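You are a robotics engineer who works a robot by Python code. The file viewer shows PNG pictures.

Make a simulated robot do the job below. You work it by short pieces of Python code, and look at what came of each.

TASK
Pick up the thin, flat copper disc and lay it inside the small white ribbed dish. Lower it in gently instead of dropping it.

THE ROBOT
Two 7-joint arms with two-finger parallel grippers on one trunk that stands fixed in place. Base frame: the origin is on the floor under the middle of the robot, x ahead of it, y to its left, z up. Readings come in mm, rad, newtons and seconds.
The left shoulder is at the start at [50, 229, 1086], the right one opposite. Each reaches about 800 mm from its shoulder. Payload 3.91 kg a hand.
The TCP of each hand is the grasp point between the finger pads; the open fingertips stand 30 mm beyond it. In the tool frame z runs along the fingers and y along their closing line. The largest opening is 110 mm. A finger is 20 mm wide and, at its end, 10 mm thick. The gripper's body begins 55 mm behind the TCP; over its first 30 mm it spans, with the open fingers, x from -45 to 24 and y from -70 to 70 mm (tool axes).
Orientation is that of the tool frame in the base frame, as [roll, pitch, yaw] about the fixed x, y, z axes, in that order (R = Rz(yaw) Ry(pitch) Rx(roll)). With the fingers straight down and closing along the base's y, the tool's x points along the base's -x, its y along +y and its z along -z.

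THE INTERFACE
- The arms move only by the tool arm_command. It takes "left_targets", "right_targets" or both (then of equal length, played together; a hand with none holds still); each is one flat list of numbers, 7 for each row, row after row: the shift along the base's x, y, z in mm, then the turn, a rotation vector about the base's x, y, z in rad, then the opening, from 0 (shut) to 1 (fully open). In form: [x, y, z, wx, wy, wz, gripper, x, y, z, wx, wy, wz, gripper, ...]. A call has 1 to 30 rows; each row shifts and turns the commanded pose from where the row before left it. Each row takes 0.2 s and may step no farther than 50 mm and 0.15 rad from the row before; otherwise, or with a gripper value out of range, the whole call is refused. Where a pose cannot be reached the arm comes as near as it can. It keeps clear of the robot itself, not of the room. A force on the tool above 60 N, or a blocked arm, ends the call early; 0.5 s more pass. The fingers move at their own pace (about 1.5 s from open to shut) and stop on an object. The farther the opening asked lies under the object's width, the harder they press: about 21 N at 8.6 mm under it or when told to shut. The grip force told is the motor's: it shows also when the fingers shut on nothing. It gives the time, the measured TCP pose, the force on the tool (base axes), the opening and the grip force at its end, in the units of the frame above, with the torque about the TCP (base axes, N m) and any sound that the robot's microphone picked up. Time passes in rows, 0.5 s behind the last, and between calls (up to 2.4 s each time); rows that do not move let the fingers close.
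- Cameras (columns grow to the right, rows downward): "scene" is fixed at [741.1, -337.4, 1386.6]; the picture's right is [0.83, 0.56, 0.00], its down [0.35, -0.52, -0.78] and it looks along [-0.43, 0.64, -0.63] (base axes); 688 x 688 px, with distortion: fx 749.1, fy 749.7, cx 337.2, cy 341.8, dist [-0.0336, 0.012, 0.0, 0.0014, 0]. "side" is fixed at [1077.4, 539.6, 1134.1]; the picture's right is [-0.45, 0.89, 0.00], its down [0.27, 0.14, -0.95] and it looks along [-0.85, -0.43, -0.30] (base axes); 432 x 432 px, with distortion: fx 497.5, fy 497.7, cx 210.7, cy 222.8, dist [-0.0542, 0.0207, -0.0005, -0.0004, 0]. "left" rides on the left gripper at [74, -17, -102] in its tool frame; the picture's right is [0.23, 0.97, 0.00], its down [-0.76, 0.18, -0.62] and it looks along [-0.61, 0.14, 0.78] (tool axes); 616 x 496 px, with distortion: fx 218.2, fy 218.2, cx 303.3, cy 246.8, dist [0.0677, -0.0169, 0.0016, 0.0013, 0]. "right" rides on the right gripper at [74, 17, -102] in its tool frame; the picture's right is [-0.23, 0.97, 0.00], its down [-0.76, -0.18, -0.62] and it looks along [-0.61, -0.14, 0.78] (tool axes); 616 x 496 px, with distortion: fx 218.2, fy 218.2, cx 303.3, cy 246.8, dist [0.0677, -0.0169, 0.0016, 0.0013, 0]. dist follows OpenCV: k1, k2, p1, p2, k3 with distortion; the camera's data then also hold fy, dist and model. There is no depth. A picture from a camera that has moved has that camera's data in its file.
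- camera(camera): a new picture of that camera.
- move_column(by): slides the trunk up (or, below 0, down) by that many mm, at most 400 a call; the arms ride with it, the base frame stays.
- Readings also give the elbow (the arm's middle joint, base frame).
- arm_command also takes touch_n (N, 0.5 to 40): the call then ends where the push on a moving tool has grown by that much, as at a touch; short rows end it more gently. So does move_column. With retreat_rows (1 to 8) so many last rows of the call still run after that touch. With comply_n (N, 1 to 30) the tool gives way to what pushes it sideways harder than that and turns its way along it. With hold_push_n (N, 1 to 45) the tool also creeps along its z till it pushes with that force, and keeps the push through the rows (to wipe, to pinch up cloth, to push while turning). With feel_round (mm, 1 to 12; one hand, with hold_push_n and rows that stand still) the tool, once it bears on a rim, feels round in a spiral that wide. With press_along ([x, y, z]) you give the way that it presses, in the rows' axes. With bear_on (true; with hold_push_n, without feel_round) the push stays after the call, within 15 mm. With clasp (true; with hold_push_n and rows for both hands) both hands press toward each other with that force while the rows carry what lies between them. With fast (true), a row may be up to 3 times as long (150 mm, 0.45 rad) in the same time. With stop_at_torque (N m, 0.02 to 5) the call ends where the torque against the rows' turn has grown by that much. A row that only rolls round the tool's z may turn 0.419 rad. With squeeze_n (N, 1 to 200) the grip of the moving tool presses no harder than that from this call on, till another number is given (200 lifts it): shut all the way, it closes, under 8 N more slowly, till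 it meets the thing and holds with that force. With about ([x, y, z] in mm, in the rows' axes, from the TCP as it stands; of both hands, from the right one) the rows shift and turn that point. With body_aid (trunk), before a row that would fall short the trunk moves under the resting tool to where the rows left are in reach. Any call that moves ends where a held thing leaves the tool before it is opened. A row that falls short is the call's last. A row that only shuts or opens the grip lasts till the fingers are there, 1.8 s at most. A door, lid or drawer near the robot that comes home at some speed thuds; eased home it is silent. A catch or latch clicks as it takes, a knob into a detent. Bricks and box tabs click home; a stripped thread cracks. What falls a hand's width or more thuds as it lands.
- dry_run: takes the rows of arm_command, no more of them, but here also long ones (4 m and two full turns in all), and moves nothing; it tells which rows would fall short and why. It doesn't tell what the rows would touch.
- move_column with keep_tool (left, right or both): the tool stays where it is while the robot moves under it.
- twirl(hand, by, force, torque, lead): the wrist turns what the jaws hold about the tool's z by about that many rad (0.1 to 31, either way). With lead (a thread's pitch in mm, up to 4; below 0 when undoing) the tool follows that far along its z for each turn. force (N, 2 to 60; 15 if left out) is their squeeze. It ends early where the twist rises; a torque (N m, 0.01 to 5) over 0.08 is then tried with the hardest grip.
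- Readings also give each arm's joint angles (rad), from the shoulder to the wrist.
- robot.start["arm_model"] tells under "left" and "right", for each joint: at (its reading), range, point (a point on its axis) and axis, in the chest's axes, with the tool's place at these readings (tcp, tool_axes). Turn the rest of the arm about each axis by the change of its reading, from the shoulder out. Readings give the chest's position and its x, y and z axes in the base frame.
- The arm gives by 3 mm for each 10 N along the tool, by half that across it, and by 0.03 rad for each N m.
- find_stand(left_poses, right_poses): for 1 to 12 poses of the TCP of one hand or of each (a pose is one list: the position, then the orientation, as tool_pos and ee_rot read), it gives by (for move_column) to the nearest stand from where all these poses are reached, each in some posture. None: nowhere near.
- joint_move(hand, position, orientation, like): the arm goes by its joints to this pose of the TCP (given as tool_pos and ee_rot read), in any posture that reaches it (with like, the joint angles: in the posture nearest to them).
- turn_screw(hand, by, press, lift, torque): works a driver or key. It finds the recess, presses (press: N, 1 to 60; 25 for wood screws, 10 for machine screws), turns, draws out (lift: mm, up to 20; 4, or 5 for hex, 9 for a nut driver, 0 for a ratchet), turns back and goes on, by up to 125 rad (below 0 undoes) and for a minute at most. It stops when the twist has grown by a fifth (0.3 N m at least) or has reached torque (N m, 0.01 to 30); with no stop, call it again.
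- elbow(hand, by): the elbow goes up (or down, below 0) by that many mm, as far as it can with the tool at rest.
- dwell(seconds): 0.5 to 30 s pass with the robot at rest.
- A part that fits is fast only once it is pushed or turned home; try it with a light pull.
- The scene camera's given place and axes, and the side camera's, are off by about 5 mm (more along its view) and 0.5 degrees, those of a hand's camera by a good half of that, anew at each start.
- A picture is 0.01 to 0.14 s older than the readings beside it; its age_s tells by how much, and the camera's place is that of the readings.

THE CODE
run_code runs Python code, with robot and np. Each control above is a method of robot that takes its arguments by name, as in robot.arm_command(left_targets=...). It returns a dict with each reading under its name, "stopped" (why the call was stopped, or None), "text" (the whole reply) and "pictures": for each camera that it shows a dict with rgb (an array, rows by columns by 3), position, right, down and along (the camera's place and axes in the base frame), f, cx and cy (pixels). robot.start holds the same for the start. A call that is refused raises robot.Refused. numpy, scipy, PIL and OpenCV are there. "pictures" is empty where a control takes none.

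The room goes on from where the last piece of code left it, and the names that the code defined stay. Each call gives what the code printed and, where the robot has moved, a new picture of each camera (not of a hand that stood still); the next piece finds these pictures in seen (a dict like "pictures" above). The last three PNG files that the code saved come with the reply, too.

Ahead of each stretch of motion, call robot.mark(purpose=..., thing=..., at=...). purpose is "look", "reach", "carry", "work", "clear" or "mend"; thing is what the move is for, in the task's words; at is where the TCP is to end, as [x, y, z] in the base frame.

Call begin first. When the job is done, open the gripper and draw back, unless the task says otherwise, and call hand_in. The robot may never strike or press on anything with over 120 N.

Request:
begin()

```text
The code runs in /workdir/runs/start0.
time_s: 0.0
left_tool_pos: [268.0, 399.0, 1002.1]
left_ee_rot: [3.14, 0.001, 3.141]
left_ft_force: [-0.6, -0.2, -0.7]
left_torque: [0.03, 0.0, -0.01]
left_gripper_width: 110.0
left_finger_force: 0.0
left_joint angles: [0.613, 2.039, -0.433, 2.262, 2.007, -1.503, 0.436]
left_elbow: [-12.3, 508.9, 1207.3]
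right_tool_pos: [351.2, 8.4, 1052.4]
right_ee_rot: [3.141, -0.001, -3.14]
right_ft_force: [0.5, -0.2, 0.0]
right_torque: [0.01, -0.03, 0.05]
right_gripper_width: 110.1
right_finger_force: 0.0
right_joint angles: [1.943, 0.257, -1.459, 1.782, -1.173, 1.688, -1.573]
right_elbow: [333.3, -289.6, 1198.2]
trunk travel left (down, up): [-306.0, 197.0]
chest position: [-0.4, -0.0, 1086.5]
chest axes: [[1.0, 0.0, 0.0], [0.0, 1.0, 0.0], [0.0, 0.0, 1.0]]
at 0 s; pictures: scene, right, left, side
```

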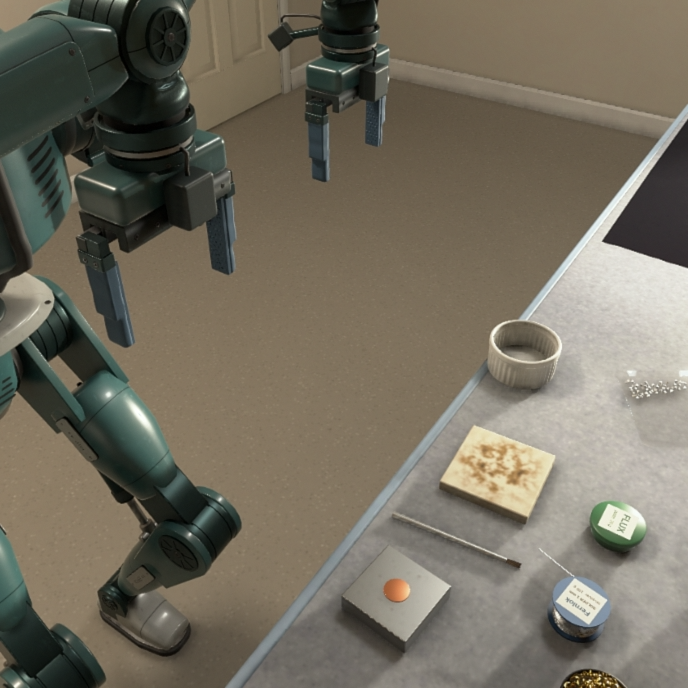

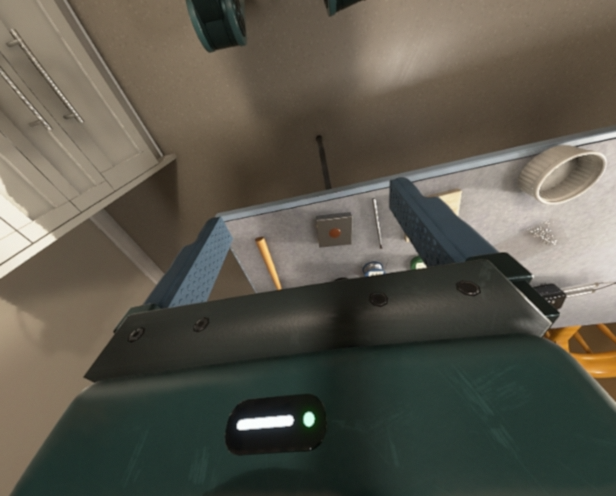

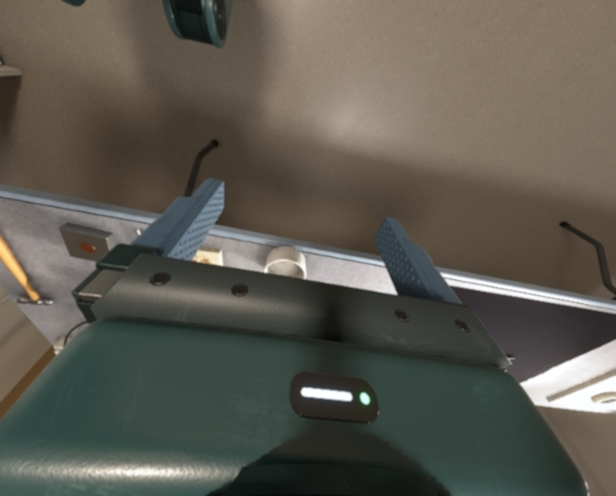

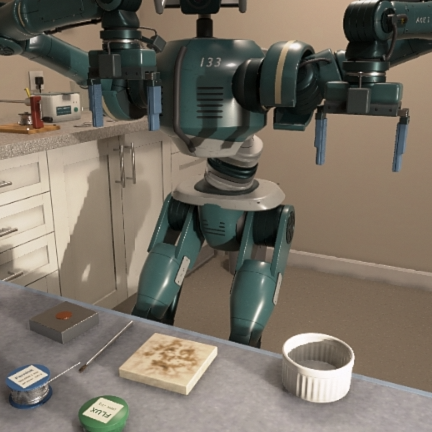

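```python
import cv2, numpy as np
from PIL import Image
S=robot.start
print(S.keys())
for k,p in S['pictures'].items():
    print(k,{a:(b if a!='rgb' else b.shape) for a,b in p.items()})
print(S['arm_model'])
def crop(p,box,s,name):
    im=p['rgb'][box[1]:box[3],box[0]:box[2]]
    im=cv2.resize(im,None,fx=s,fy=s,interpolation=cv2.INTER_CUBIC)
    Image.fromarray(im).save(name)
P=S['pictures']
crop(P['scene'],(330,530,470,670),7,'a.png')
crop(P['side'],(20,285,110,355),10,'b.png')
crop(P['right'],(300,195,370,265),12,'c.png')
```

```text
dict_keys(['stopped', 'text', 'time_s', 'left_tool_pos', 'left_ee_rot', 'left_ft_force', 'left_torque', 'left_gripper_width', 'left_finger_force', 'left_joint angles', 'left_elbow', 'right_tool_pos', 'right_ee_rot', 'right_ft_force', 'right_torque', 'right_gripper_width', 'right_finger_force', 'right_joint angles', 'right_elbow', 'trunk travel left (down, up)', 'chest position', 'chest axes', 'pictures', 'arm_model'])
scene {'position': array([ 741.1, -337.4, 1386.6]), 'right': array([0.8299, 0.5579, 0.    ]), 'down': array([ 0.3516, -0.523 , -0.7764]), 'along': array([-0.4332,  0.6444, -0.6302]), 'f': 749.1, 'cx': 337.2, 'cy': 341.8, 'fy': 749.7, 'dist': array([-0.0336,  0.012 ,  0.    ,  0.0014,  0.    ]), 'model': 'radial', 'age_s': 0.107, 'rgb': (688, 688, 3)}
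right {'position': array([ 280.7,   24.6, 1154.3]), 'right': array([2.282e-01, 9.737e-01, 3.000e-04]), 'down': array([ 0.7616, -0.1787,  0.6229]), 'along': array([ 0.6066, -0.1419, -0.7823]), 'f': 218.2, 'cx': 303.3, 'cy': 246.8, 'fy': 218.2, 'dist': array([ 0.0677, -0.0169,  0.0016,  0.0013,  0.    ]), 'model': 'radial', 'age_s': 0.119, 'rgb': (496, 616, 3)}
left {'position': array([ 195.1,  380.9, 1105.6]), 'right': array([-0.227 ,  0.9739,  0.001 ]), 'down': array([0.7609, 0.1767, 0.6243]), 'along': array([ 0.6078,  0.1425, -0.7812]), 'f': 218.2, 'cx': 303.3, 'cy': 246.8, 'fy': 218.2, 'dist': array([ 0.0677, -0.0169,  0.0016,  0.0013,  0.    ]), 'model': 'radial', 'age_s': 0.112, 'rgb': (496, 616, 3)}
side {'position': array([1077.4,  539.6, 1134.1]), 'right': array([-0.4549,  0.8905,  0.    ]), 'down': array([ 0.2712,  0.1385, -0.9525]), 'along': array([-0.8482, -0.4333, -0.3046]), 'f': 497.5, 'cx': 210.7, 'cy': 222.8, 'fy': 497.7, 'dist': array([-0.0542,  0.0207, -0.0005, -0.0004,  0.    ]), 'model': 'radial', 'age_s': 0.108, 'rgb': (432, 432, 3)}
{'left': {'at': [0.61279, 2.03924, -0.43267, 2.26142, 2.00695, -1.50203, 0.43703], 'range': [[-1.15192, 2.96706], [-0.40143, 2.56563], [-2.56563, 2.56563], [0.03491, 2.51327], [-2.86234, 2.86234], [-2.00713, 2.00713], [-3.00197, 3.00197]], 'point': [[50.0, 164.6, 0.0], [50.0, 229.0, 0.0], [25.8, 312.0, 34.4], [-11.3, 509.4, 118.8], [83.6, 485.0, 120.7], [268.0, 398.8, 106.7], [268.0, 398.9, 51.7]], 'axis': [[0.0, -1.0, 0.0], [0.818, 0.0, 0.5752], [0.2597, -0.8923, -0.3694], [0.123, 0.4099, -0.9038], [-0.9038, 0.4225, 0.0687], [-0.4235, -0.9059, -0.0011], [-0.0005, -0.0009, 1.0]], 'slides': [False, False, False, False, False, False, False], 'tcp': [268.1, 399.0, -83.3], 'tool_axes': [[-1.0, 0.0003, -0.0005], [0.0003, 1.0, 0.0009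], [0.0005, 0.0009, -1.0]]}, 'right': {'at': [1.9429, 0.25639, -1.45944, 1.78146, -1.17269, 1.68808, -1.57254], 'range': [[-1.15192, 2.96706], [-0.40143, 2.56563], [-2.56563, 2.56563], [0.03491, 2.51327], [-2.86234, 2.86234], [-2.00713, 2.00713], [-3.00197, 3.00197]], 'point': [[50.0, -164.6, 0.0], [50.0, -229.0, 0.0], [133.8, -252.6, 32.7], [333.2, -288.4, 112.9], [351.8, -194.0, 131.9], [352.2, 8.6, 155.8], [352.2, 8.6, 100.8]], 'axis': [[0.0, -1.0, 0.0], [0.3636, 0.0, -0.9316], [0.9011, -0.2536, 0.3517], [-0.3876, -0.1075, 0.9155], [0.0017, 0.9931, 0.1173], [-1.0, 0.0017, 0.0002], [-0.0002, 0.0003, -1.0]], 'slides': [False, False, False, False, False, False, False], 'tcp': [352.1, 8.7, -34.2], 'tool_axes': [[-1.0, -0.0001, 0.0002], [-0.0001, 1.0, 0.0003], [-0.0002, 0.0003, -1.0]]}}
at 0 s; pictures: a.png, b.png, c.png
```

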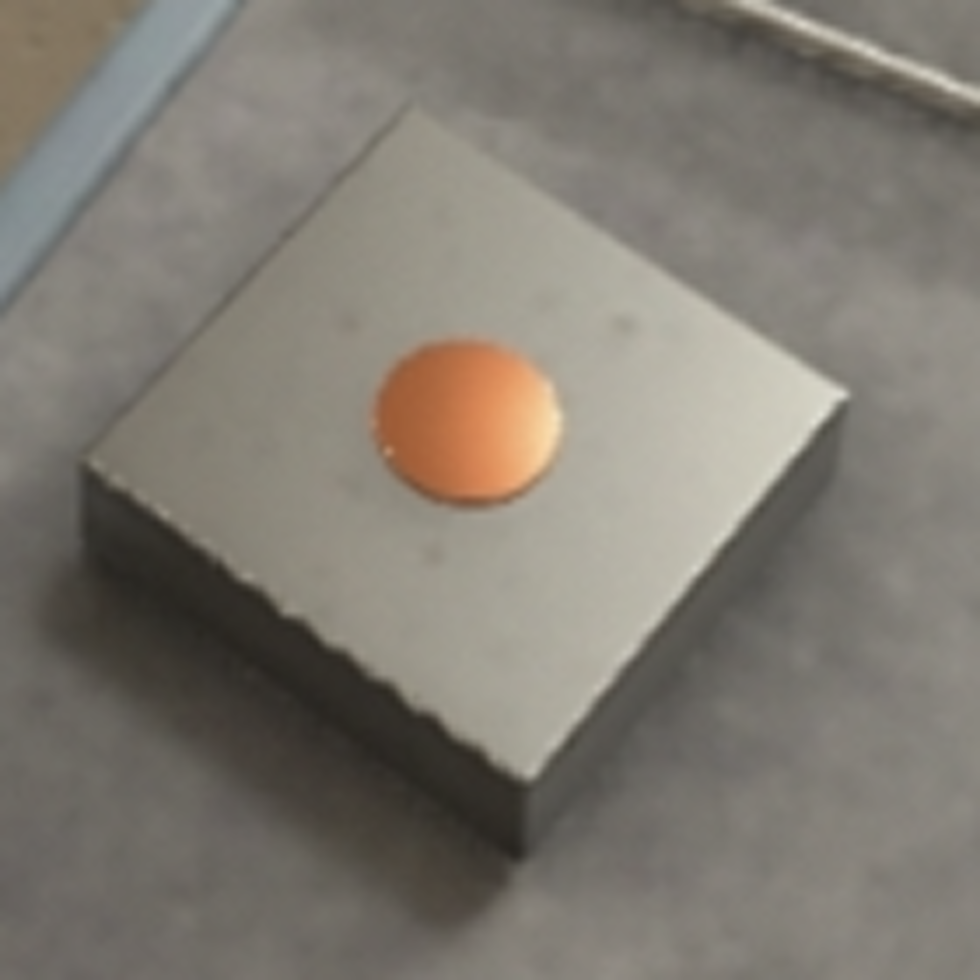

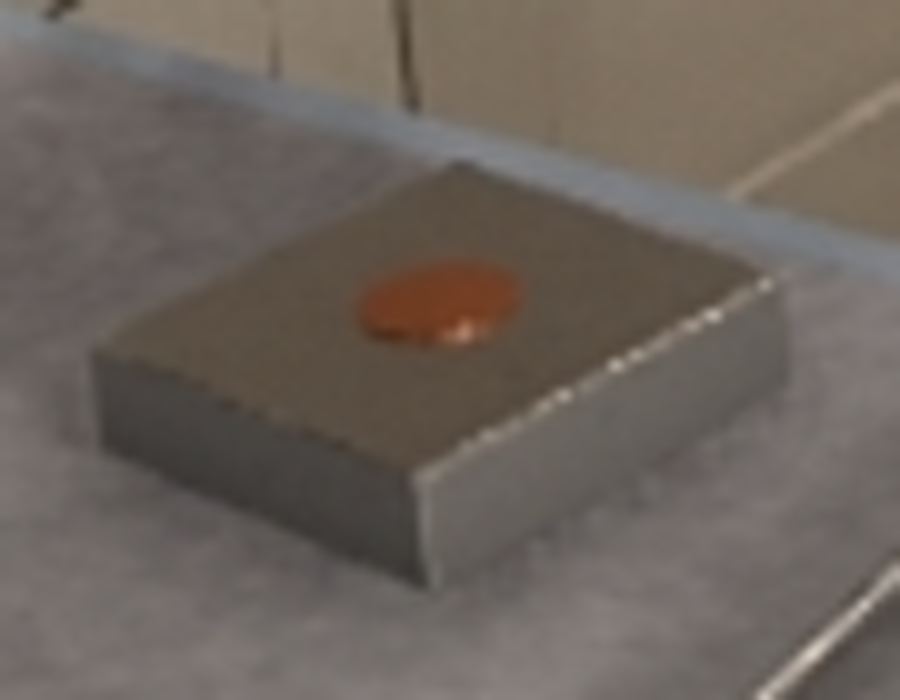

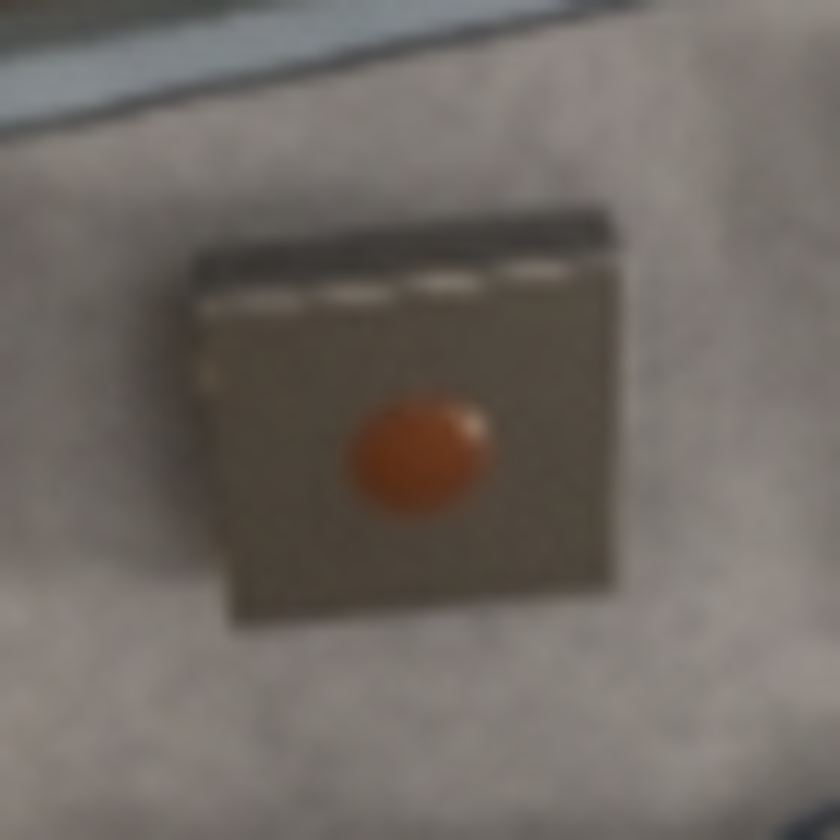

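```python
def K(p): return np.array([[p['f'],0,p['cx']],[0,p['fy'],p['cy']],[0,0,1.]])
def Rm(p): return np.array([p['right'],p['down'],p['along']])
def ray(p,uv):
    x=cv2.undistortPointsIter(np.array([[uv]],float),K(p),np.array(p['dist'],float),None,None,(3,100,1e-10))[0,0]
    d=Rm(p).T@np.array([x[0],x[1],1]); return np.array(p['position'],float),d/np.linalg.norm(d)
def proj(p,X):
    X=np.atleast_2d(X).astype(float)
    c=(X-p['position'])@Rm(p).T
    return cv2.projectPoints(c,np.zeros(3),np.zeros(3),K(p),np.array(p['dist'],float))[0][:,0]
def tri(obs):
    A=np.zeros((3,3));b=np.zeros(3);rs=[]
    for p,uv in obs:
        o,d=ray(p,uv);M=np.eye(3)-np.outer(d,d);A+=M;b+=M@o;rs.append((o,M))
    X=np.linalg.solve(A,b)
    return X.round(1),[round(float(np.linalg.norm(M@(X-o))),1) for o,M in rs]
def onz(p,uv,z):
    o,d=ray(p,uv);return o+d*(z-o[2])/d[2]
def un(box,s,uv): return (box[0]+(uv[0]+.5)/s-.5, box[1]+(uv[1]+.5)/s-.5)
a=lambda *uv:(P['scene'],un((330,530),7,uv))
b=lambda *uv:(P['side'],un((20,285),10,uv))
c=lambda *uv:(P['right'],un((300,195),12,uv))
print('disc',tri([a(467,420),b(440,300),c(420,457)]), tri([a(467,420),b(440,300),c(420,457),(P['left'],(87,248))]))
print('corner -x+y',tri([a(411,102),b(785,277),c(619,260)]))
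print('corner +x+y',tri([a(850,397),b(420,478),c(614,589)]))
print('corner +x-y',tri([a(528,781),b(91,352),c(234,628)]))
print('corner -x-y',tri([a(81,462),b(461,160),c(197,303)]))
print('bottom +x+y',tri([a(843,468),b(428,590)]))
print('bottom +x-y',tri([a(522,860),b(102,447)]))
crop(P['scene'],(475,305,575,405),9,'a.png')
crop(P['side'],(270,320,370,415),9,'b.png')
crop(P['right'],(510,125,616,220),9,'c.png')
```

```text
disc (array([564.9,  25.2, 762.1]), [0.5, 4.4, 4.4]) (array([565.2,  26.9, 759.5]), [1.5, 6.8, 2.3, 5.0])
corner -x+y (array([531.8,  65.2, 761. ]), [0.3, 3.5, 3.3])
corner +x+y (array([605.3,  57.6, 760.1]), [0.4, 3.9, 3.8])
corner +x-y (array([598.3, -14.9, 759.5]), [1.5, 4.7, 3.9])
corner -x-y (array([524.5,  -8.1, 760.4]), [0.4, 4.2, 4.3])
bottom +x+y (array([607.7,  56.2, 744.6]), [1.7, 1.7])
bottom +x-y (array([599.8, -17.8, 744.7]), [1.9, 1.9])
at 0 s; pictures: a.png, b.png, c.png
```

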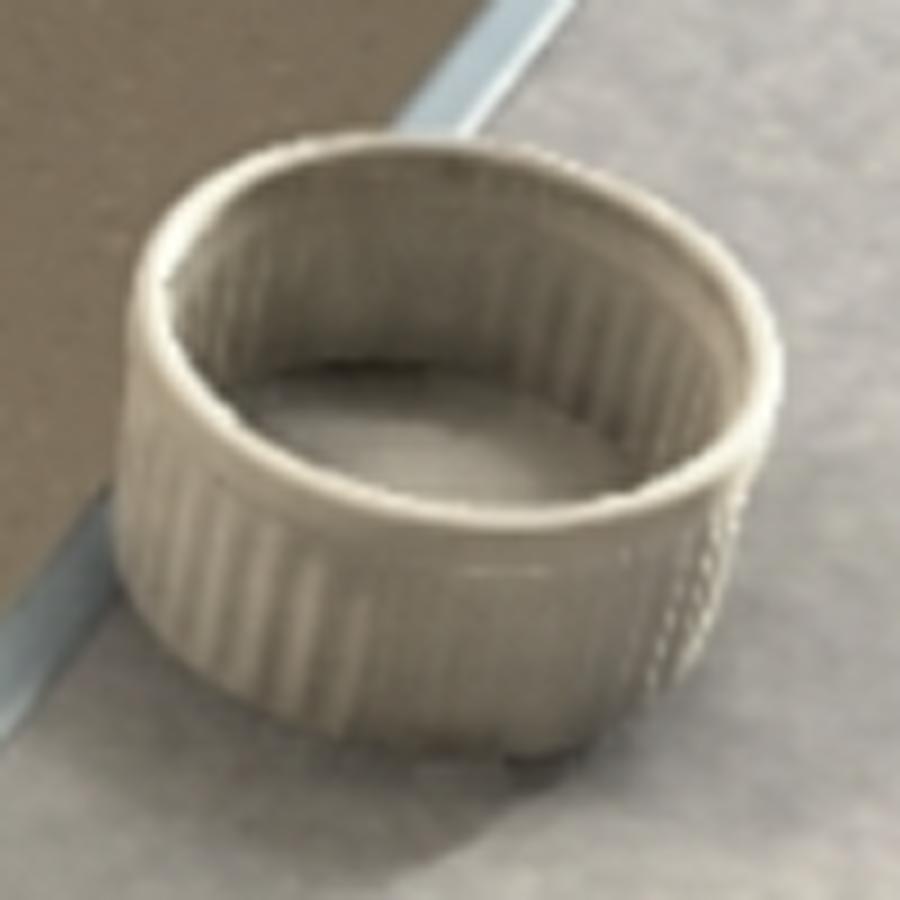

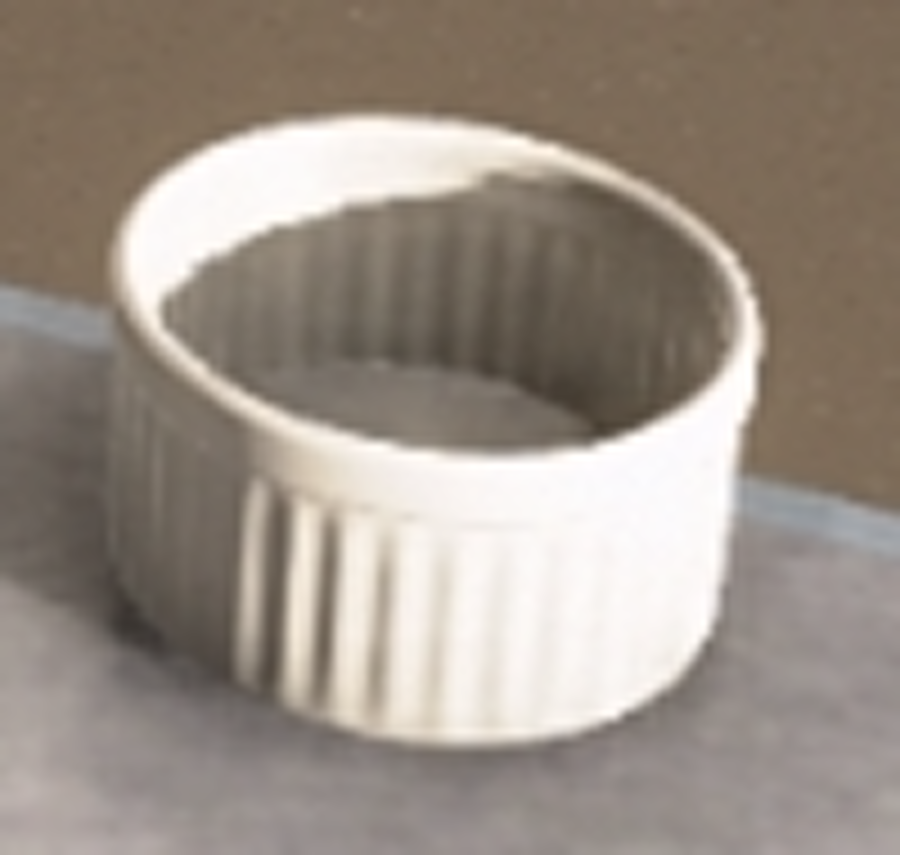

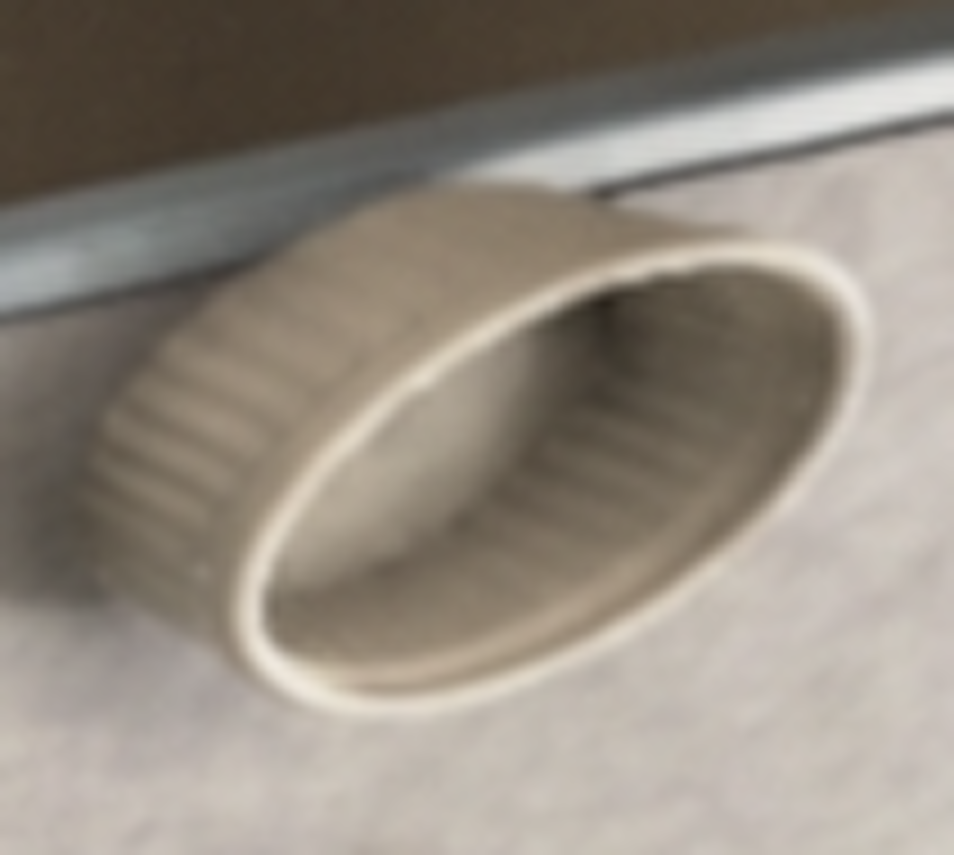

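```python
from scipy.optimize import least_squares
from scipy.spatial.transform import Rotation as Ro
rimA=[un((475,305),9,u) for u in [(150,290),(180,215),(260,160),(370,140),(480,147),(600,185),(700,250),(765,350),(745,435),(650,497),(520,520),(400,507),(280,462),(190,385)]]
rimB=[un((270,320),9,u) for u in [(125,260),(160,190),(250,138),(380,122),(500,138),(620,182),(720,260),(750,330),(715,400),(620,450),(500,465),(380,452),(260,412),(165,345)]]
rimC=[un((510,125),9,u) for u in [(245,615),(280,510),(380,410),(500,330),(620,272),(740,250),(830,280),(857,345),(820,450),(720,555),(600,640),(480,692),(380,706),(285,680)]]
def fitrim(obs,x0):
    def f(x):
        r=[]
        for p,uvs in obs:
            for uv in uvs:
                X=onz(p,uv,x[2]); r.append(np.hypot(*(X[:2]-x[:2]))-x[3])
        return r
    s=least_squares(f,x0);return s.x.round(1),np.std(s.fun).round(2)
print(fitrim([(P['scene'],rimA),(P['side'],rimB)],[540,370,790,40]))
print(fitrim([(P['scene'],rimA),(P['right'],rimC)],[540,370,790,40]))
print(fitrim([(P['scene'],rimA),(P['side'],rimB),(P['right'],rimC)],[540,370,790,40]))
print([onz(*a(*u),761).round(1) for u in [(371,420),(563,420),(467,338),(467,497),(467,507)]])
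crop(P['scene'],(60,80,400,360),3,'a.png')
crop(P['side'],(75,60,425,185),4,'b.png')
crop(P['left'],(40,160,440,300),3.5,'c.png')
```

```text
(array([526.4, 411. , 787.3,  43.1]), np.float64(0.63))
(array([526.7, 413.4, 787.1,  42.6]), np.float64(1.63))
(array([526.8, 412. , 787.9,  42.9]), np.float64(1.54))
[array([553.4,  18.3, 761. ]), array([574.9,  32.8, 761. ]), array([557.7,  36.5, 761. ]), array([570.1,  15.5, 761. ]), array([570.8,  14.2, 761. ])]
at 0 s; pictures: a.png, b.png, c.png
```

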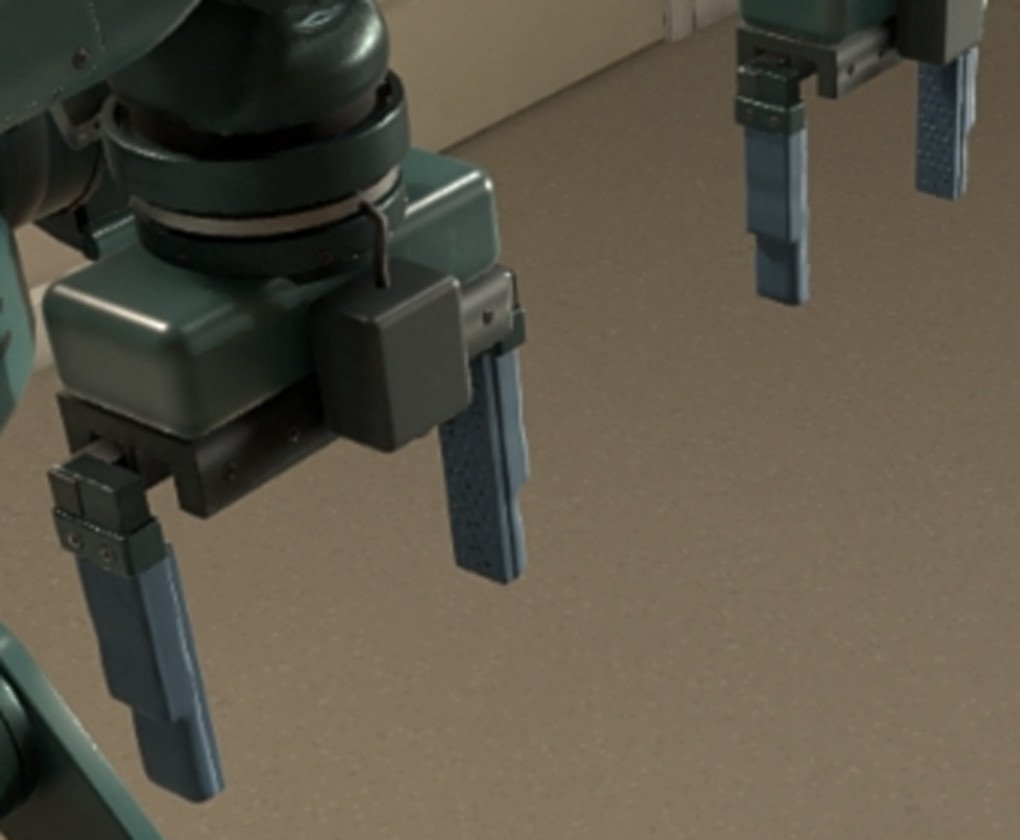

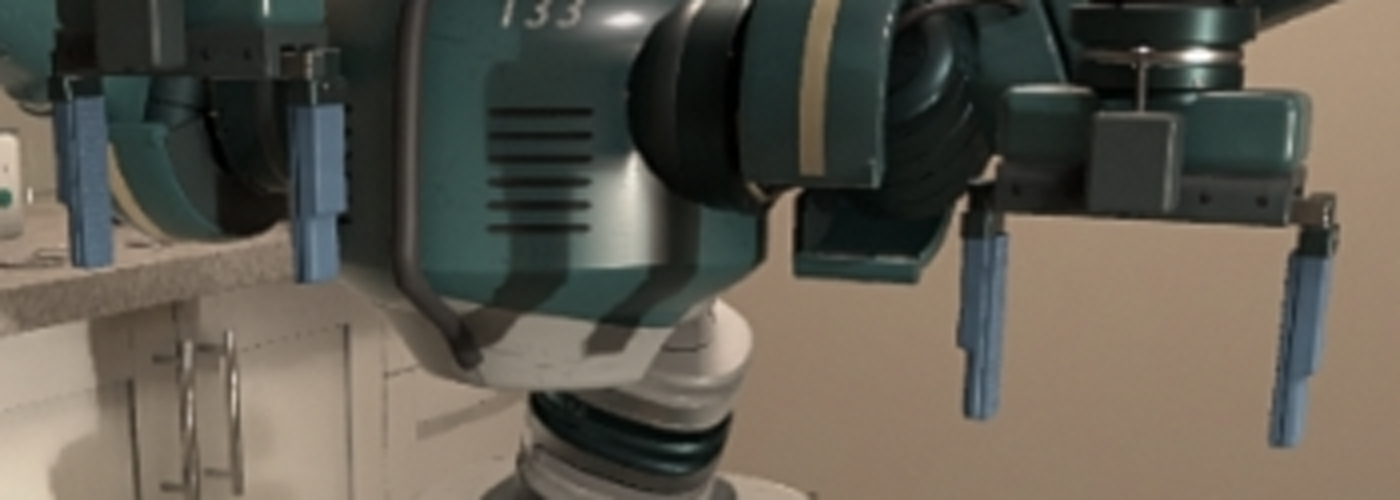

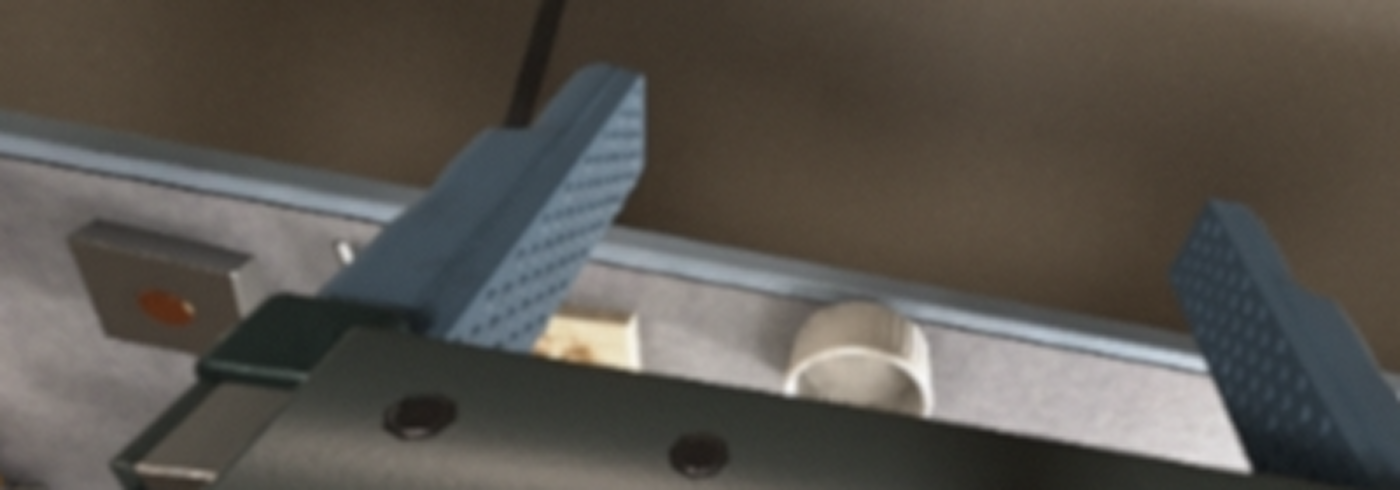

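```python
L0=np.array(S['left_tool_pos'])
for yaw in (0,-0.5):
    d=np.array([565,26,850])-L0
    r=robot.dry_run(left_targets=[*d,0,0,yaw,0.4, 0,0,-60,0,0,0,0.4, 0,0,70,0,0,0,0.2, -38,386,0,0,0,0,0.2, 0,0,-83,0,0,0,0.2])
    print(r['text']); print(r.keys())
print(robot.find_stand(left_poses=[[565,26,790,3.1416,0,3.1416],[527,412,777,3.1416,0,3.1416]])['text'])
def toolR(r): return Ro.from_euler('xyz',r).as_matrix()
for h in ('left','right'):
    T=np.array(S[h+'_tool_pos']);R=toolR(S[h+'_ee_rot'])
    pts=np.array([[x,y,30] for y in(-65,-55,55,65) for x in (-10,10)])
    W=T+pts@R.T
    print(h)
    print(np.c_[pts,(proj(P['scene'],W)-(60,80)+.5)*3-.5,(proj(P['side'],W)-(75,60)+.5)*4-.5,(proj(P[h],W)-(40,160)+.5)*3.5-.5].round(0))
```

```text
every row is in reach
dict_keys(['stopped', 'text', 'every row is in reach', 'pictures'])
every row is in reach
dict_keys(['stopped', 'text', 'every row is in reach', 'pictures'])
by: -100.0
left
[[ -10.  -65.   30.  808.  304.  983.  432.  586.  156.]
 [  10.  -65.   30.  767.  291.  996.  423.  580.   55.]
 [ -10.  -55.   30.  822.  295. 1007.  434.  640.  167.]
 [  10.  -55.   30.  782.  282. 1019.  426.  640.   69.]
 [ -10.   55.   30.  965.  198. 1287.  460. 1167.  271.]
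 [  10.   55.   30.  926.  187. 1293.  451. 1210.  192.]
 [ -10.   65.   30.  977.  189. 1314.  463. 1210.  280.]
 [  10.   65.   30.  938.  179. 1320.  453. 1257.  202.]]
right
[[ -10.  -65.   30.  215.  796.   92.  277.  637.  275.]
 [  10.  -65.   30.  161.  769.  120.  272.  590.  195.]
 [ -10.  -55.   30.  243.  775.  110.  278.  682.  267.]
 [  10.  -55.   30.  189.  749.  138.  274.  638.  185.]
 [ -10.   55.   30.  517.  578.  314.  292. 1219.  158.]
 [  10.   55.   30.  465.  557.  340.  287. 1221.   56.]
 [ -10.   65.   30.  539.  562.  334.  294. 1276.  147.]
 [  10.   65.   30.  487.  542.  359.  288. 1282.   42.]]
at 0 s; pictures: scene, side
```

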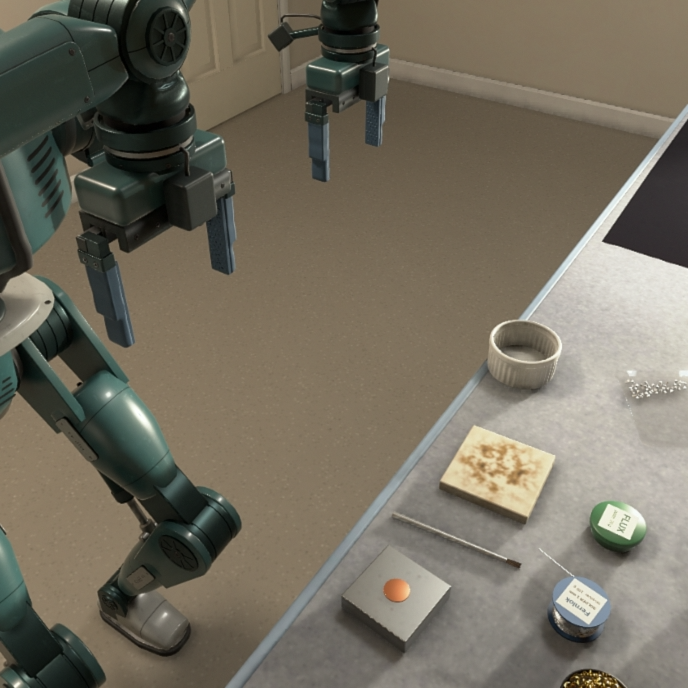

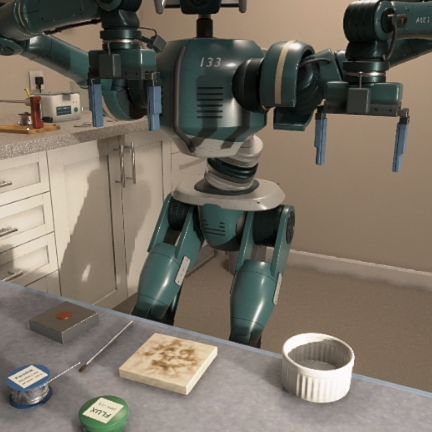

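```python
M=S['arm_model']; CH=np.array(S['chest position'])
def fk(h,q):
    m=M[h];pts=np.array(m['point']+[m['tcp']],float);ax=np.array(m['axis'],float);R=np.array(m['tool_axes']).T
    for i in range(7):
        r=Ro.from_rotvec(ax[i]/np.linalg.norm(ax[i])*(q[i]-m['at'][i])).as_matrix()
        pts[i+1:]=(pts[i+1:]-pts[i])@r.T+pts[i]; ax[i+1:]=ax[i+1:]@r.T; R=r@R
    return pts+CH,R
Rdown=np.diag([-1.,1,-1])
def ik(h,X,R,q0):
    def f(q):
        p,r=fk(h,q);return np.r_[p[-1]-X,300*Ro.from_matrix(r@R.T).as_rotvec(),2*(q-q0)]
    lo,hi=np.array(M[h]['range']).T
    return least_squares(f,q0,bounds=(lo,hi)).x
RT=np.array(S['right_tool_pos'])
rp=np.array([RT+[x,y,z] for x,y,z in [(10,65,-30),(10,72,0),(12,75,55),(24,70,85),(24,70,110),(55,20,60),(55,20,110),(35,35,150),(35,35,190)]])
def seg(a,b,p):
    t=np.clip(((p-a)@(b-a))/((b-a)@(b-a)),0,1);return np.linalg.norm(p-(a+t[:,None]*(b-a)),axis=1).min()
q=np.array(M['left']['at'])
way=[L0+(np.array([565,26,850])-L0)*t for t in np.linspace(0,1,11)]+[np.array([565,26,790]),np.array([565,26,860]),np.array([545,220,860]),np.array([527,412,860]),np.array([527,412,777])]
for X in way:
    q=ik('left',X,Rdown,q);p,_=fk('left',q)
    print(X.round(),q.round(2),p[3].round(),round(np.linalg.norm(p[-1]-X),1),[round(seg(p[i],p[j],rp)) for i,j in((1,3),(3,5),(5,7))],round(np.linalg.norm(rp-(X+[-74,-17,102]),axis=1).min()))
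```

```text
[ 268.  399. 1002.] [ 0.61  2.04 -0.43  2.26  2.   -1.5   0.44] [ -11.  510. 1205.] 0.0 [346, 339, 330] 343
[298. 362. 987.] [ 0.23  2.01 -0.11  2.26  1.99 -1.4   0.58] [  39.  510. 1219.] 0.0 [346, 294, 286] 297
[327. 324. 972.] [-0.13  2.15  0.15  2.24  2.04 -1.22  0.67] [  92.  486. 1255.] 0.0 [346, 250, 244] 252
[357. 287. 956.] [-0.37  2.3   0.31  2.18  2.09 -1.09  0.73] [ 145.  455. 1277.] 0.0 [346, 207, 204] 205
[387. 250. 941.] [-0.55  2.45  0.43  2.09  2.13 -1.    0.79] [ 193.  421. 1284.] 0.0 [340, 170, 168] 160
[416. 212. 926.] [-0.7   2.57  0.54  1.98  2.15 -0.97  0.84] [ 235.  389. 1278.] 0.0 [323, 140, 140] 119
[446. 175. 911.] [-0.95  2.57  0.8   1.84  2.01 -1.09  0.96] [ 276.  386. 1231.] 0.0 [305, 124, 124] 86
[476. 138. 896.] [-1.15  2.57  1.02  1.74  1.88 -1.2   1.02] [ 300.  383. 1186.] 13.2 [292, 124, 125] 67
[506. 101. 880.] [-1.15  2.57  1.01  1.74  1.87 -1.11  1.01] [ 300.  384. 1186.] 50.7 [292, 127, 127] 82
[535.  63. 865.] [-1.15  2.57  1.    1.74  1.87 -1.04  1.01] [ 300.  384. 1186.] 89.3 [292, 129, 129] 117
[565.  26. 850.] [-1.15  2.57  0.99  1.74  1.86 -0.96  1.01] [ 300.  384. 1186.] 129.1 [292, 130, 131] 161
[565  26 790] [-1.15  2.57  0.87  1.78  1.83 -0.83  1.02] [ 300.  385. 1184.] 151.6 [292, 133, 133] 195
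[565  26 860] [-1.15  2.57  1.01  1.73  1.87 -0.99  1.01] [ 300.  384. 1186.] 126.0 [292, 129, 130] 157
[545 220 860] [-1.15  2.57  0.8   1.48  2.01 -1.08  0.66] [ 300.  386. 1183.] 17.8 [292, 216, 225] 180
[527 412 860] [-1.15  2.28  0.72  1.28  2.01 -1.17  0.22] [ 250.  455. 1159.] 0.0 [331, 350, 371] 340
[527 412 777] [-1.15  2.57  0.18  1.26  2.56 -0.76 -0.02] [ 297.  395. 1175.] 8.2 [297, 316, 375] 364
at 0 s; pictures: none, as the robot has not moved
```

```python
def bez(ctrl,n,ease=True):
    from math import comb
    ctrl=np.array(ctrl,float);k=len(ctrl)-1
    t=np.linspace(0,1,600)
    C=sum(comb(k,i)*(t**i*(1-t)**(k-i))[:,None]*ctrl[i] for i in range(k+1))
    s=np.r_[0,np.cumsum(np.linalg.norm(np.diff(C,axis=0),axis=1))]
    w=np.ones(n)
    if ease: w[:2]=[.4,.75];w[-3:]=[.8,.55,.28]
    u=np.r_[0,np.cumsum(w)]/w.sum()
    return np.array([np.interp(u*s[-1],s,C[:,j]) for j in range(3)]).T,u
def rows(W,u,rot,g0,g1):
    return np.c_[np.diff(W,axis=0),np.diff(u)[:,None]*np.array(rot),g0+(g1-g0)*u[1:]]
W,u=bez([L0,[480,400,980],[570,200,930],[565,26,850]],16)
for yaw in (0,-0.3,-0.6):
    rw=rows(W,u,[0,0,yaw],1,0.4)
    print(np.linalg.norm(rw[:,:3],axis=1).max())
    print(robot.dry_run(left_targets=rw.ravel().tolist()+[0,0,-65,0,0,0,0.4, 0,0,70,0,0,0,0.2, -38,386,0,0,0,0,0.2, 0,0,-85,0,0,0,0.2])['text'])
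rng=np.random.default_rng(0)
X=np.array([565,26,790.])
for q2 in (0.0,0.3,0.6,0.9,1.2,1.5):
    q=ik('left',X,Rdown,np.array([1.2,q2,-1,1,1.5,-1.2,0.5]));p,_=fk('left',q)
    print(q.round(2),p[3].round(),round(np.linalg.norm(p[-1]-X),1),[round(seg(p[i],p[j],rp)) for i,j in((1,3),(3,5),(5,7))])
print(robot.find_stand(left_poses=[[565,26,790,3.1416,0,3.1416]])['text'],robot.find_stand(left_poses=[[527,412,777,3.1416,0,3.1416]])['text'])
```

```text
40.61103704356467
left hand would fall short: row 10, 11, 12, 13, 14, 15, 16, 17, 18, 19, 20 (row 10: joint 1, 2 at its end (1 is at the shoulder); short by 11.0 mm and 0.0 rad; another posture of the arm reaches the last pose; with body_aid the robot looks for a place from which the rows are in reach)
40.61103704356467
left hand would fall short: row 10, 11, 12, 13, 14, 15, 16, 17, 18, 19, 20 (row 10: joint 1, 2 at its end (1 is at the shoulder); short by 11.0 mm and 0.0 rad; another posture of the arm reaches the last pose; with body_aid the robot looks for a place from which the rows are in reach)
40.61103704356467
left hand would fall short: row 10, 11, 12, 13, 14, 15, 16, 17, 18, 19, 20 (row 10: joint 1, 2 at its end (1 is at the shoulder); short by 11.0 mm and 0.017 rad; another posture of the arm reaches the last pose; with body_aid the robot looks for a place from which the rows are in reach)
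[ 1.26  0.07 -1.34  0.92  1.2  -1.54  0.82] [347. 232. 996.] 0.0 [162, 110, 207]
[ 1.27  0.07 -1.36  0.92  1.22 -1.53  0.82] [347. 233. 998.] 0.0 [162, 110, 207]
[ 1.27  0.08 -1.37  0.92  1.23 -1.53  0.82] [348. 233. 999.] 0.0 [162, 111, 207]
[ 1.28  0.08 -1.38  0.92  1.24 -1.52  0.83] [ 348.  233. 1001.] 0.0 [162, 111, 207]
[ 1.28  0.08 -1.39  0.92  1.25 -1.52  0.83] [ 348.  233. 1002.] 0.0 [162, 111, 207]
[ 1.29  0.08 -1.4   0.92  1.26 -1.52  0.83] [ 349.  234. 1003.] 0.0 [161, 111, 207]
by: -100.0 by: -100.0
at 0 s; pictures: scene, side
```

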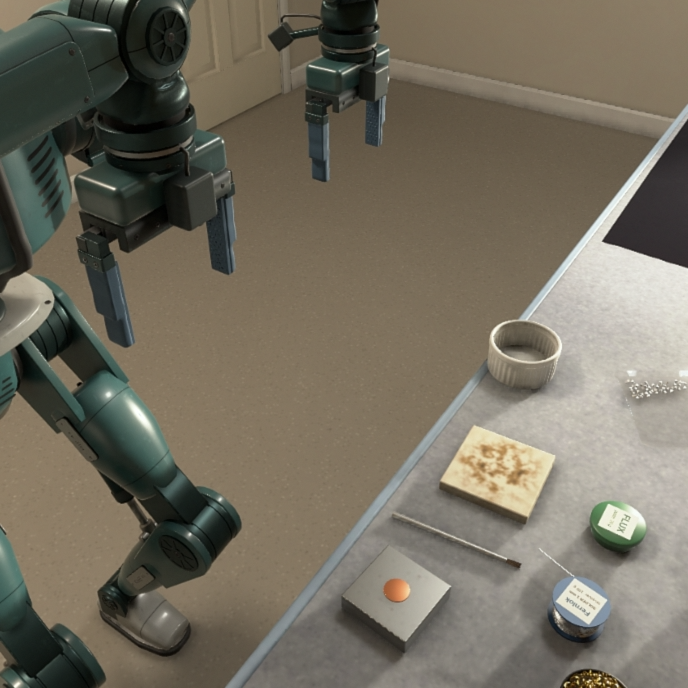

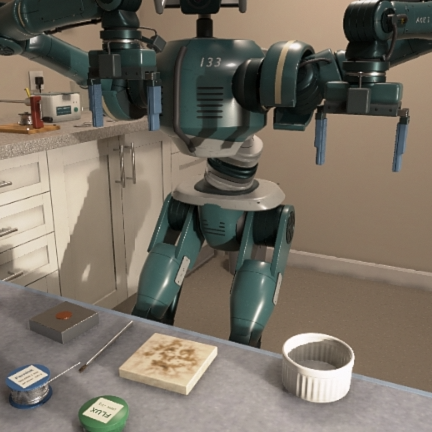

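```python
qa=np.array(M['left']['at'])
qb=ik('left',np.array([565,26,850.]),Rdown,np.array([1.55,0.1,-1.5,1,1.4,-1.5,0.8]));print(qb.round(2))
for t in np.linspace(0,1,11):
    p,R=fk('left',qa+(qb-qa)*t)
    print(p[-1].round(),R[:,2].round(2),p[3].round(),[round(seg(p[i],p[j],rp)) for i,j in((1,3),(3,5),(5,7))],round(np.linalg.norm(rp-(p[-1]+R@[74,-17,-102]),axis=1).min()))
for ctrl in ([L0,[565,26,850]],[L0,[340,320,900],[560,220,880],[565,26,850]],[L0,[330,330,860],[540,220,860],[565,26,850]],[L0,[380,260,920],[560,220,880],[565,26,850]]):
    W,u=bez(ctrl,16)
    rw=rows(W,u,[0,0,0],1,0.4)
    print(np.linalg.norm(rw[:,:3],axis=1).max(), min(np.linalg.norm(rp-(X+[-74,-17,102]),axis=1).min() for X in W))
    print(robot.dry_run(left_targets=rw.ravel().tolist()+[0,0,-65,0,0,0,0.4, 0,0,70,0,0,0,0.2, -38,386,0,0,0,0,0.2, 0,0,-85,0,0,0,0.2])['text'])
```

```text
[ 1.45  0.11 -1.52  0.99  1.45 -1.54  0.88]
[ 268.  399. 1003.] [ 0.  0. -1.] [ -12.  509. 1205.] [346, 339, 330] 343
[307. 403. 982.] [ 0.05 -0.14 -0.99] [  15.  530. 1155.] [346, 357, 334] 340
[347. 396. 955.] [ 0.06 -0.26 -0.96] [  51.  539. 1107.] [346, 364, 330] 329
[388. 377. 926.] [ 0.05 -0.34 -0.94] [  95.  536. 1067.] [346, 359, 319] 308
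[428. 344. 897.] [ 0.02 -0.4  -0.92] [ 144.  520. 1035.] [346, 344, 305] 280
[465. 299. 873.] [-0.03 -0.42 -0.91] [ 194.  494. 1013.] [346, 318, 287] 248
[496. 246. 854.] [-0.07 -0.4  -0.91] [ 243.  457. 1003.] [334, 285, 266] 211
[521. 189. 842.] [-0.11 -0.34 -0.93] [ 286.  412. 1003.] [308, 246, 243] 177
[540. 132. 837.] [-0.11 -0.25 -0.96] [ 321.  360. 1012.] [270, 203, 222] 154
[554.  77. 839.] [-0.08 -0.13 -0.99] [ 346.  303. 1029.] [220, 157, 199] 148
[565.  26. 850.] [-0.  0. -1.] [ 358.  244. 1051.] [163, 110, 175] 161
36.31873635989859 68.73967147436463
left hand would fall short: row 11, 12, 13, 14, 15, 16, 17, 18, 19, 20 (row 11: joint 1, 2 at its end (1 is at the shoulder); short by 36.0 mm and 0.0 rad; another posture of the arm reaches the last pose; with body_aid the robot looks for a place from which the rows are in reach)
37.9727782348376 121.9307962879545
left hand would fall short: row 10, 11, 12, 13, 14, 15, 16, 17, 18, 19, 20 (row 10: joint 1, 2 at its end (1 is at the shoulder); short by 6.0 mm and 0.0 rad; another posture of the arm reaches the last pose; with body_aid the robot looks for a place from which the rows are in reach)
38.559870951746475 122.06342078098585
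left hand would fall short: row 10, 11, 12, 13, 14, 15, 16, 17, 18, 19, 20 (row 10: joint 1, 2 at its end (1 is at the shoulder); short by 5.0 mm and 0.0 rad; another posture of the arm reaches the last pose; with body_aid the robot looks for a place from which the rows are in reach)
37.59040386823469 120.45170996772576
left hand would fall short: row 10, 11, 12, 13, 14, 15, 16, 17, 18, 19, 20 (row 10: joint 1, 2 at its end (1 is at the shoulder); short by 7.0 mm and 0.0 rad; another posture of the arm reaches the last pose; with body_aid the robot looks for a place from which the rows are in reach)
at 0 s; pictures: scene, side
```

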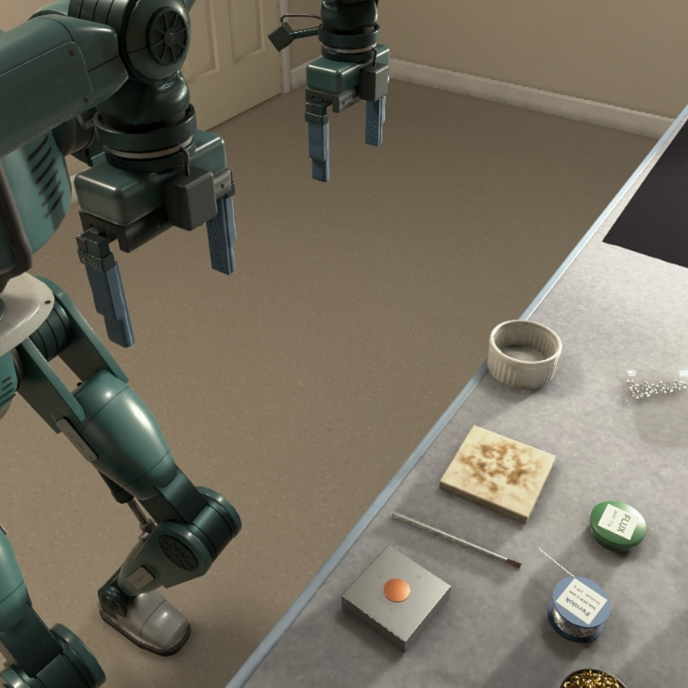

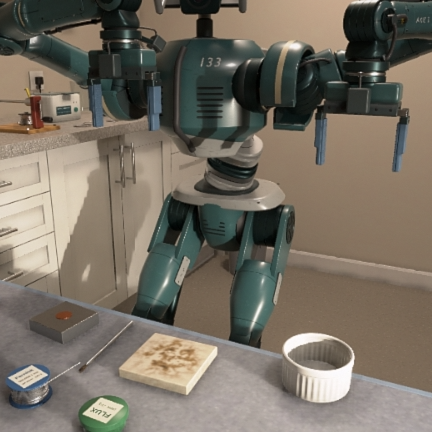

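```python
YAW=-0.9
Rg=Ro.from_rotvec([0,0,YAW]).as_matrix()@Rdown
qb=ik('left',np.array([565,26,875.]),Rg,np.array([1.58,0.1,-1.58,1,1.5,-1.5,0.0]));print(qb.round(2))
print(min(fk('left',qa+(qb-qa)*t)[0][-1][2] for t in np.linspace(0,1,21)))
robot.mark(purpose='reach',thing='copper disc',at=[565,26,790])
r=robot.joint_move(hand='left',position=[565,26,875],orientation=[np.pi,0,np.pi+YAW],like=qb.tolist())
print(r['text'])
```

```text
[ 1.53  0.12 -1.58  1.    1.55 -1.54 -0.02]
856.5622867132845
time_s: 4.2
left_tool_pos: [564.0, 26.2, 875.4]
left_ee_rot: [3.14, -0.002, 2.245]
left_ft_force: [-0.2, 0.6, 0.2]
left_torque: [0.04, 0.03, -0.03]
left_gripper_width: 110.0
left_finger_force: 0.0
left_joint angles: [1.504, 0.117, -1.513, 1.007, 1.487, -1.581, -0.009]
left_elbow: [357.0, 245.3, 1066.5]
right_tool_pos: [351.2, 8.5, 1052.5]
right_ee_rot: [3.141, -0.001, -3.14]
right_ft_force: [0.7, -0.3, -0.1]
right_torque: [-0.01, -0.03, 0.03]
right_gripper_width: 110.1
right_finger_force: 0.1
right_joint angles: [1.946, 0.255, -1.457, 1.778, -1.169, 1.691, -1.574]
right_elbow: [331.6, -288.5, 1197.0]
trunk travel left (down, up): [-306.0, 197.0]
chest position: [-0.3, 0.9, 1084.6]
chest axes: [[1.0, 0.0, 0.0], [0.0, 1.0, -0.0001], [0.0, 0.0001, 1.0]]
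at 4 s; pictures: scene, left, side
```

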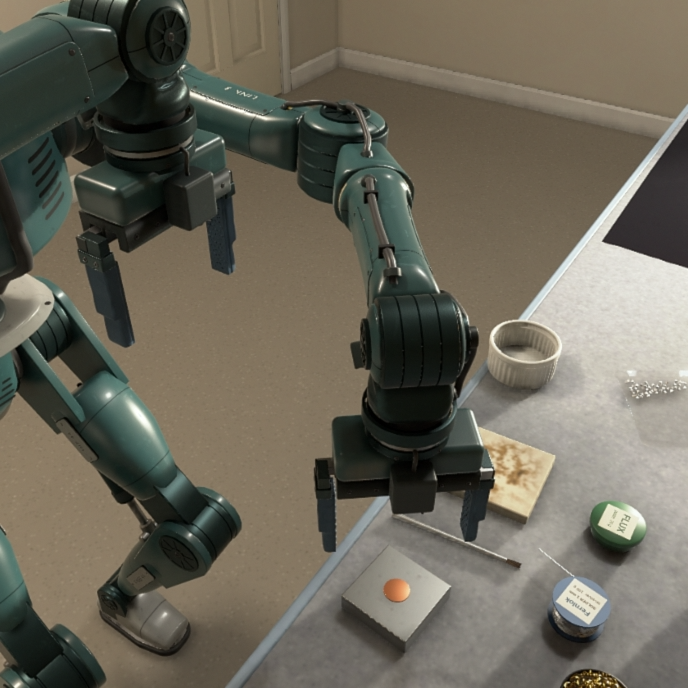

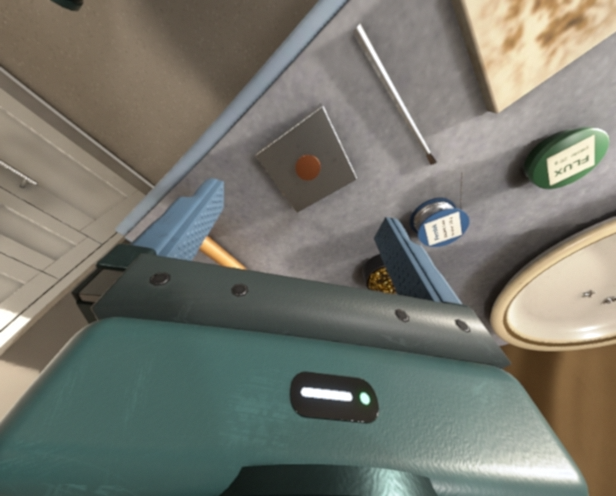

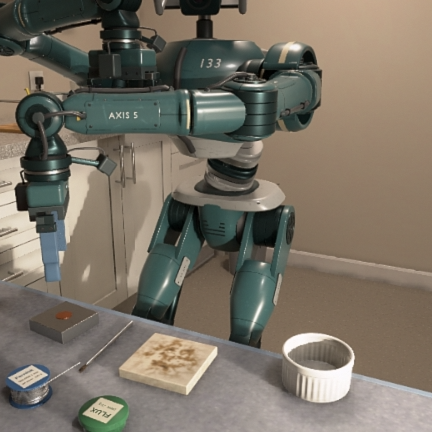

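```python
P1=dict(seen);r1=r
crop(P1['left'],(190,90,420,260),5,'a.png')
crop(P1['scene'],(305,500,495,570),7,'b.png')
crop(P1['side'],(25,225,85,295),12,'c.png')
print(tri([(P1['left'],(307.5,167)),a(467,420)]),tri([(P1['left'],(307.5,167)),b(440,300)]))
```

```text
(array([565.3,  29.1, 757.8]), [2.6, 2.6]) (array([568.3,  28.4, 764.6]), [4.2, 4.2])
at 4 s; pictures: a.png, b.png, c.png
```

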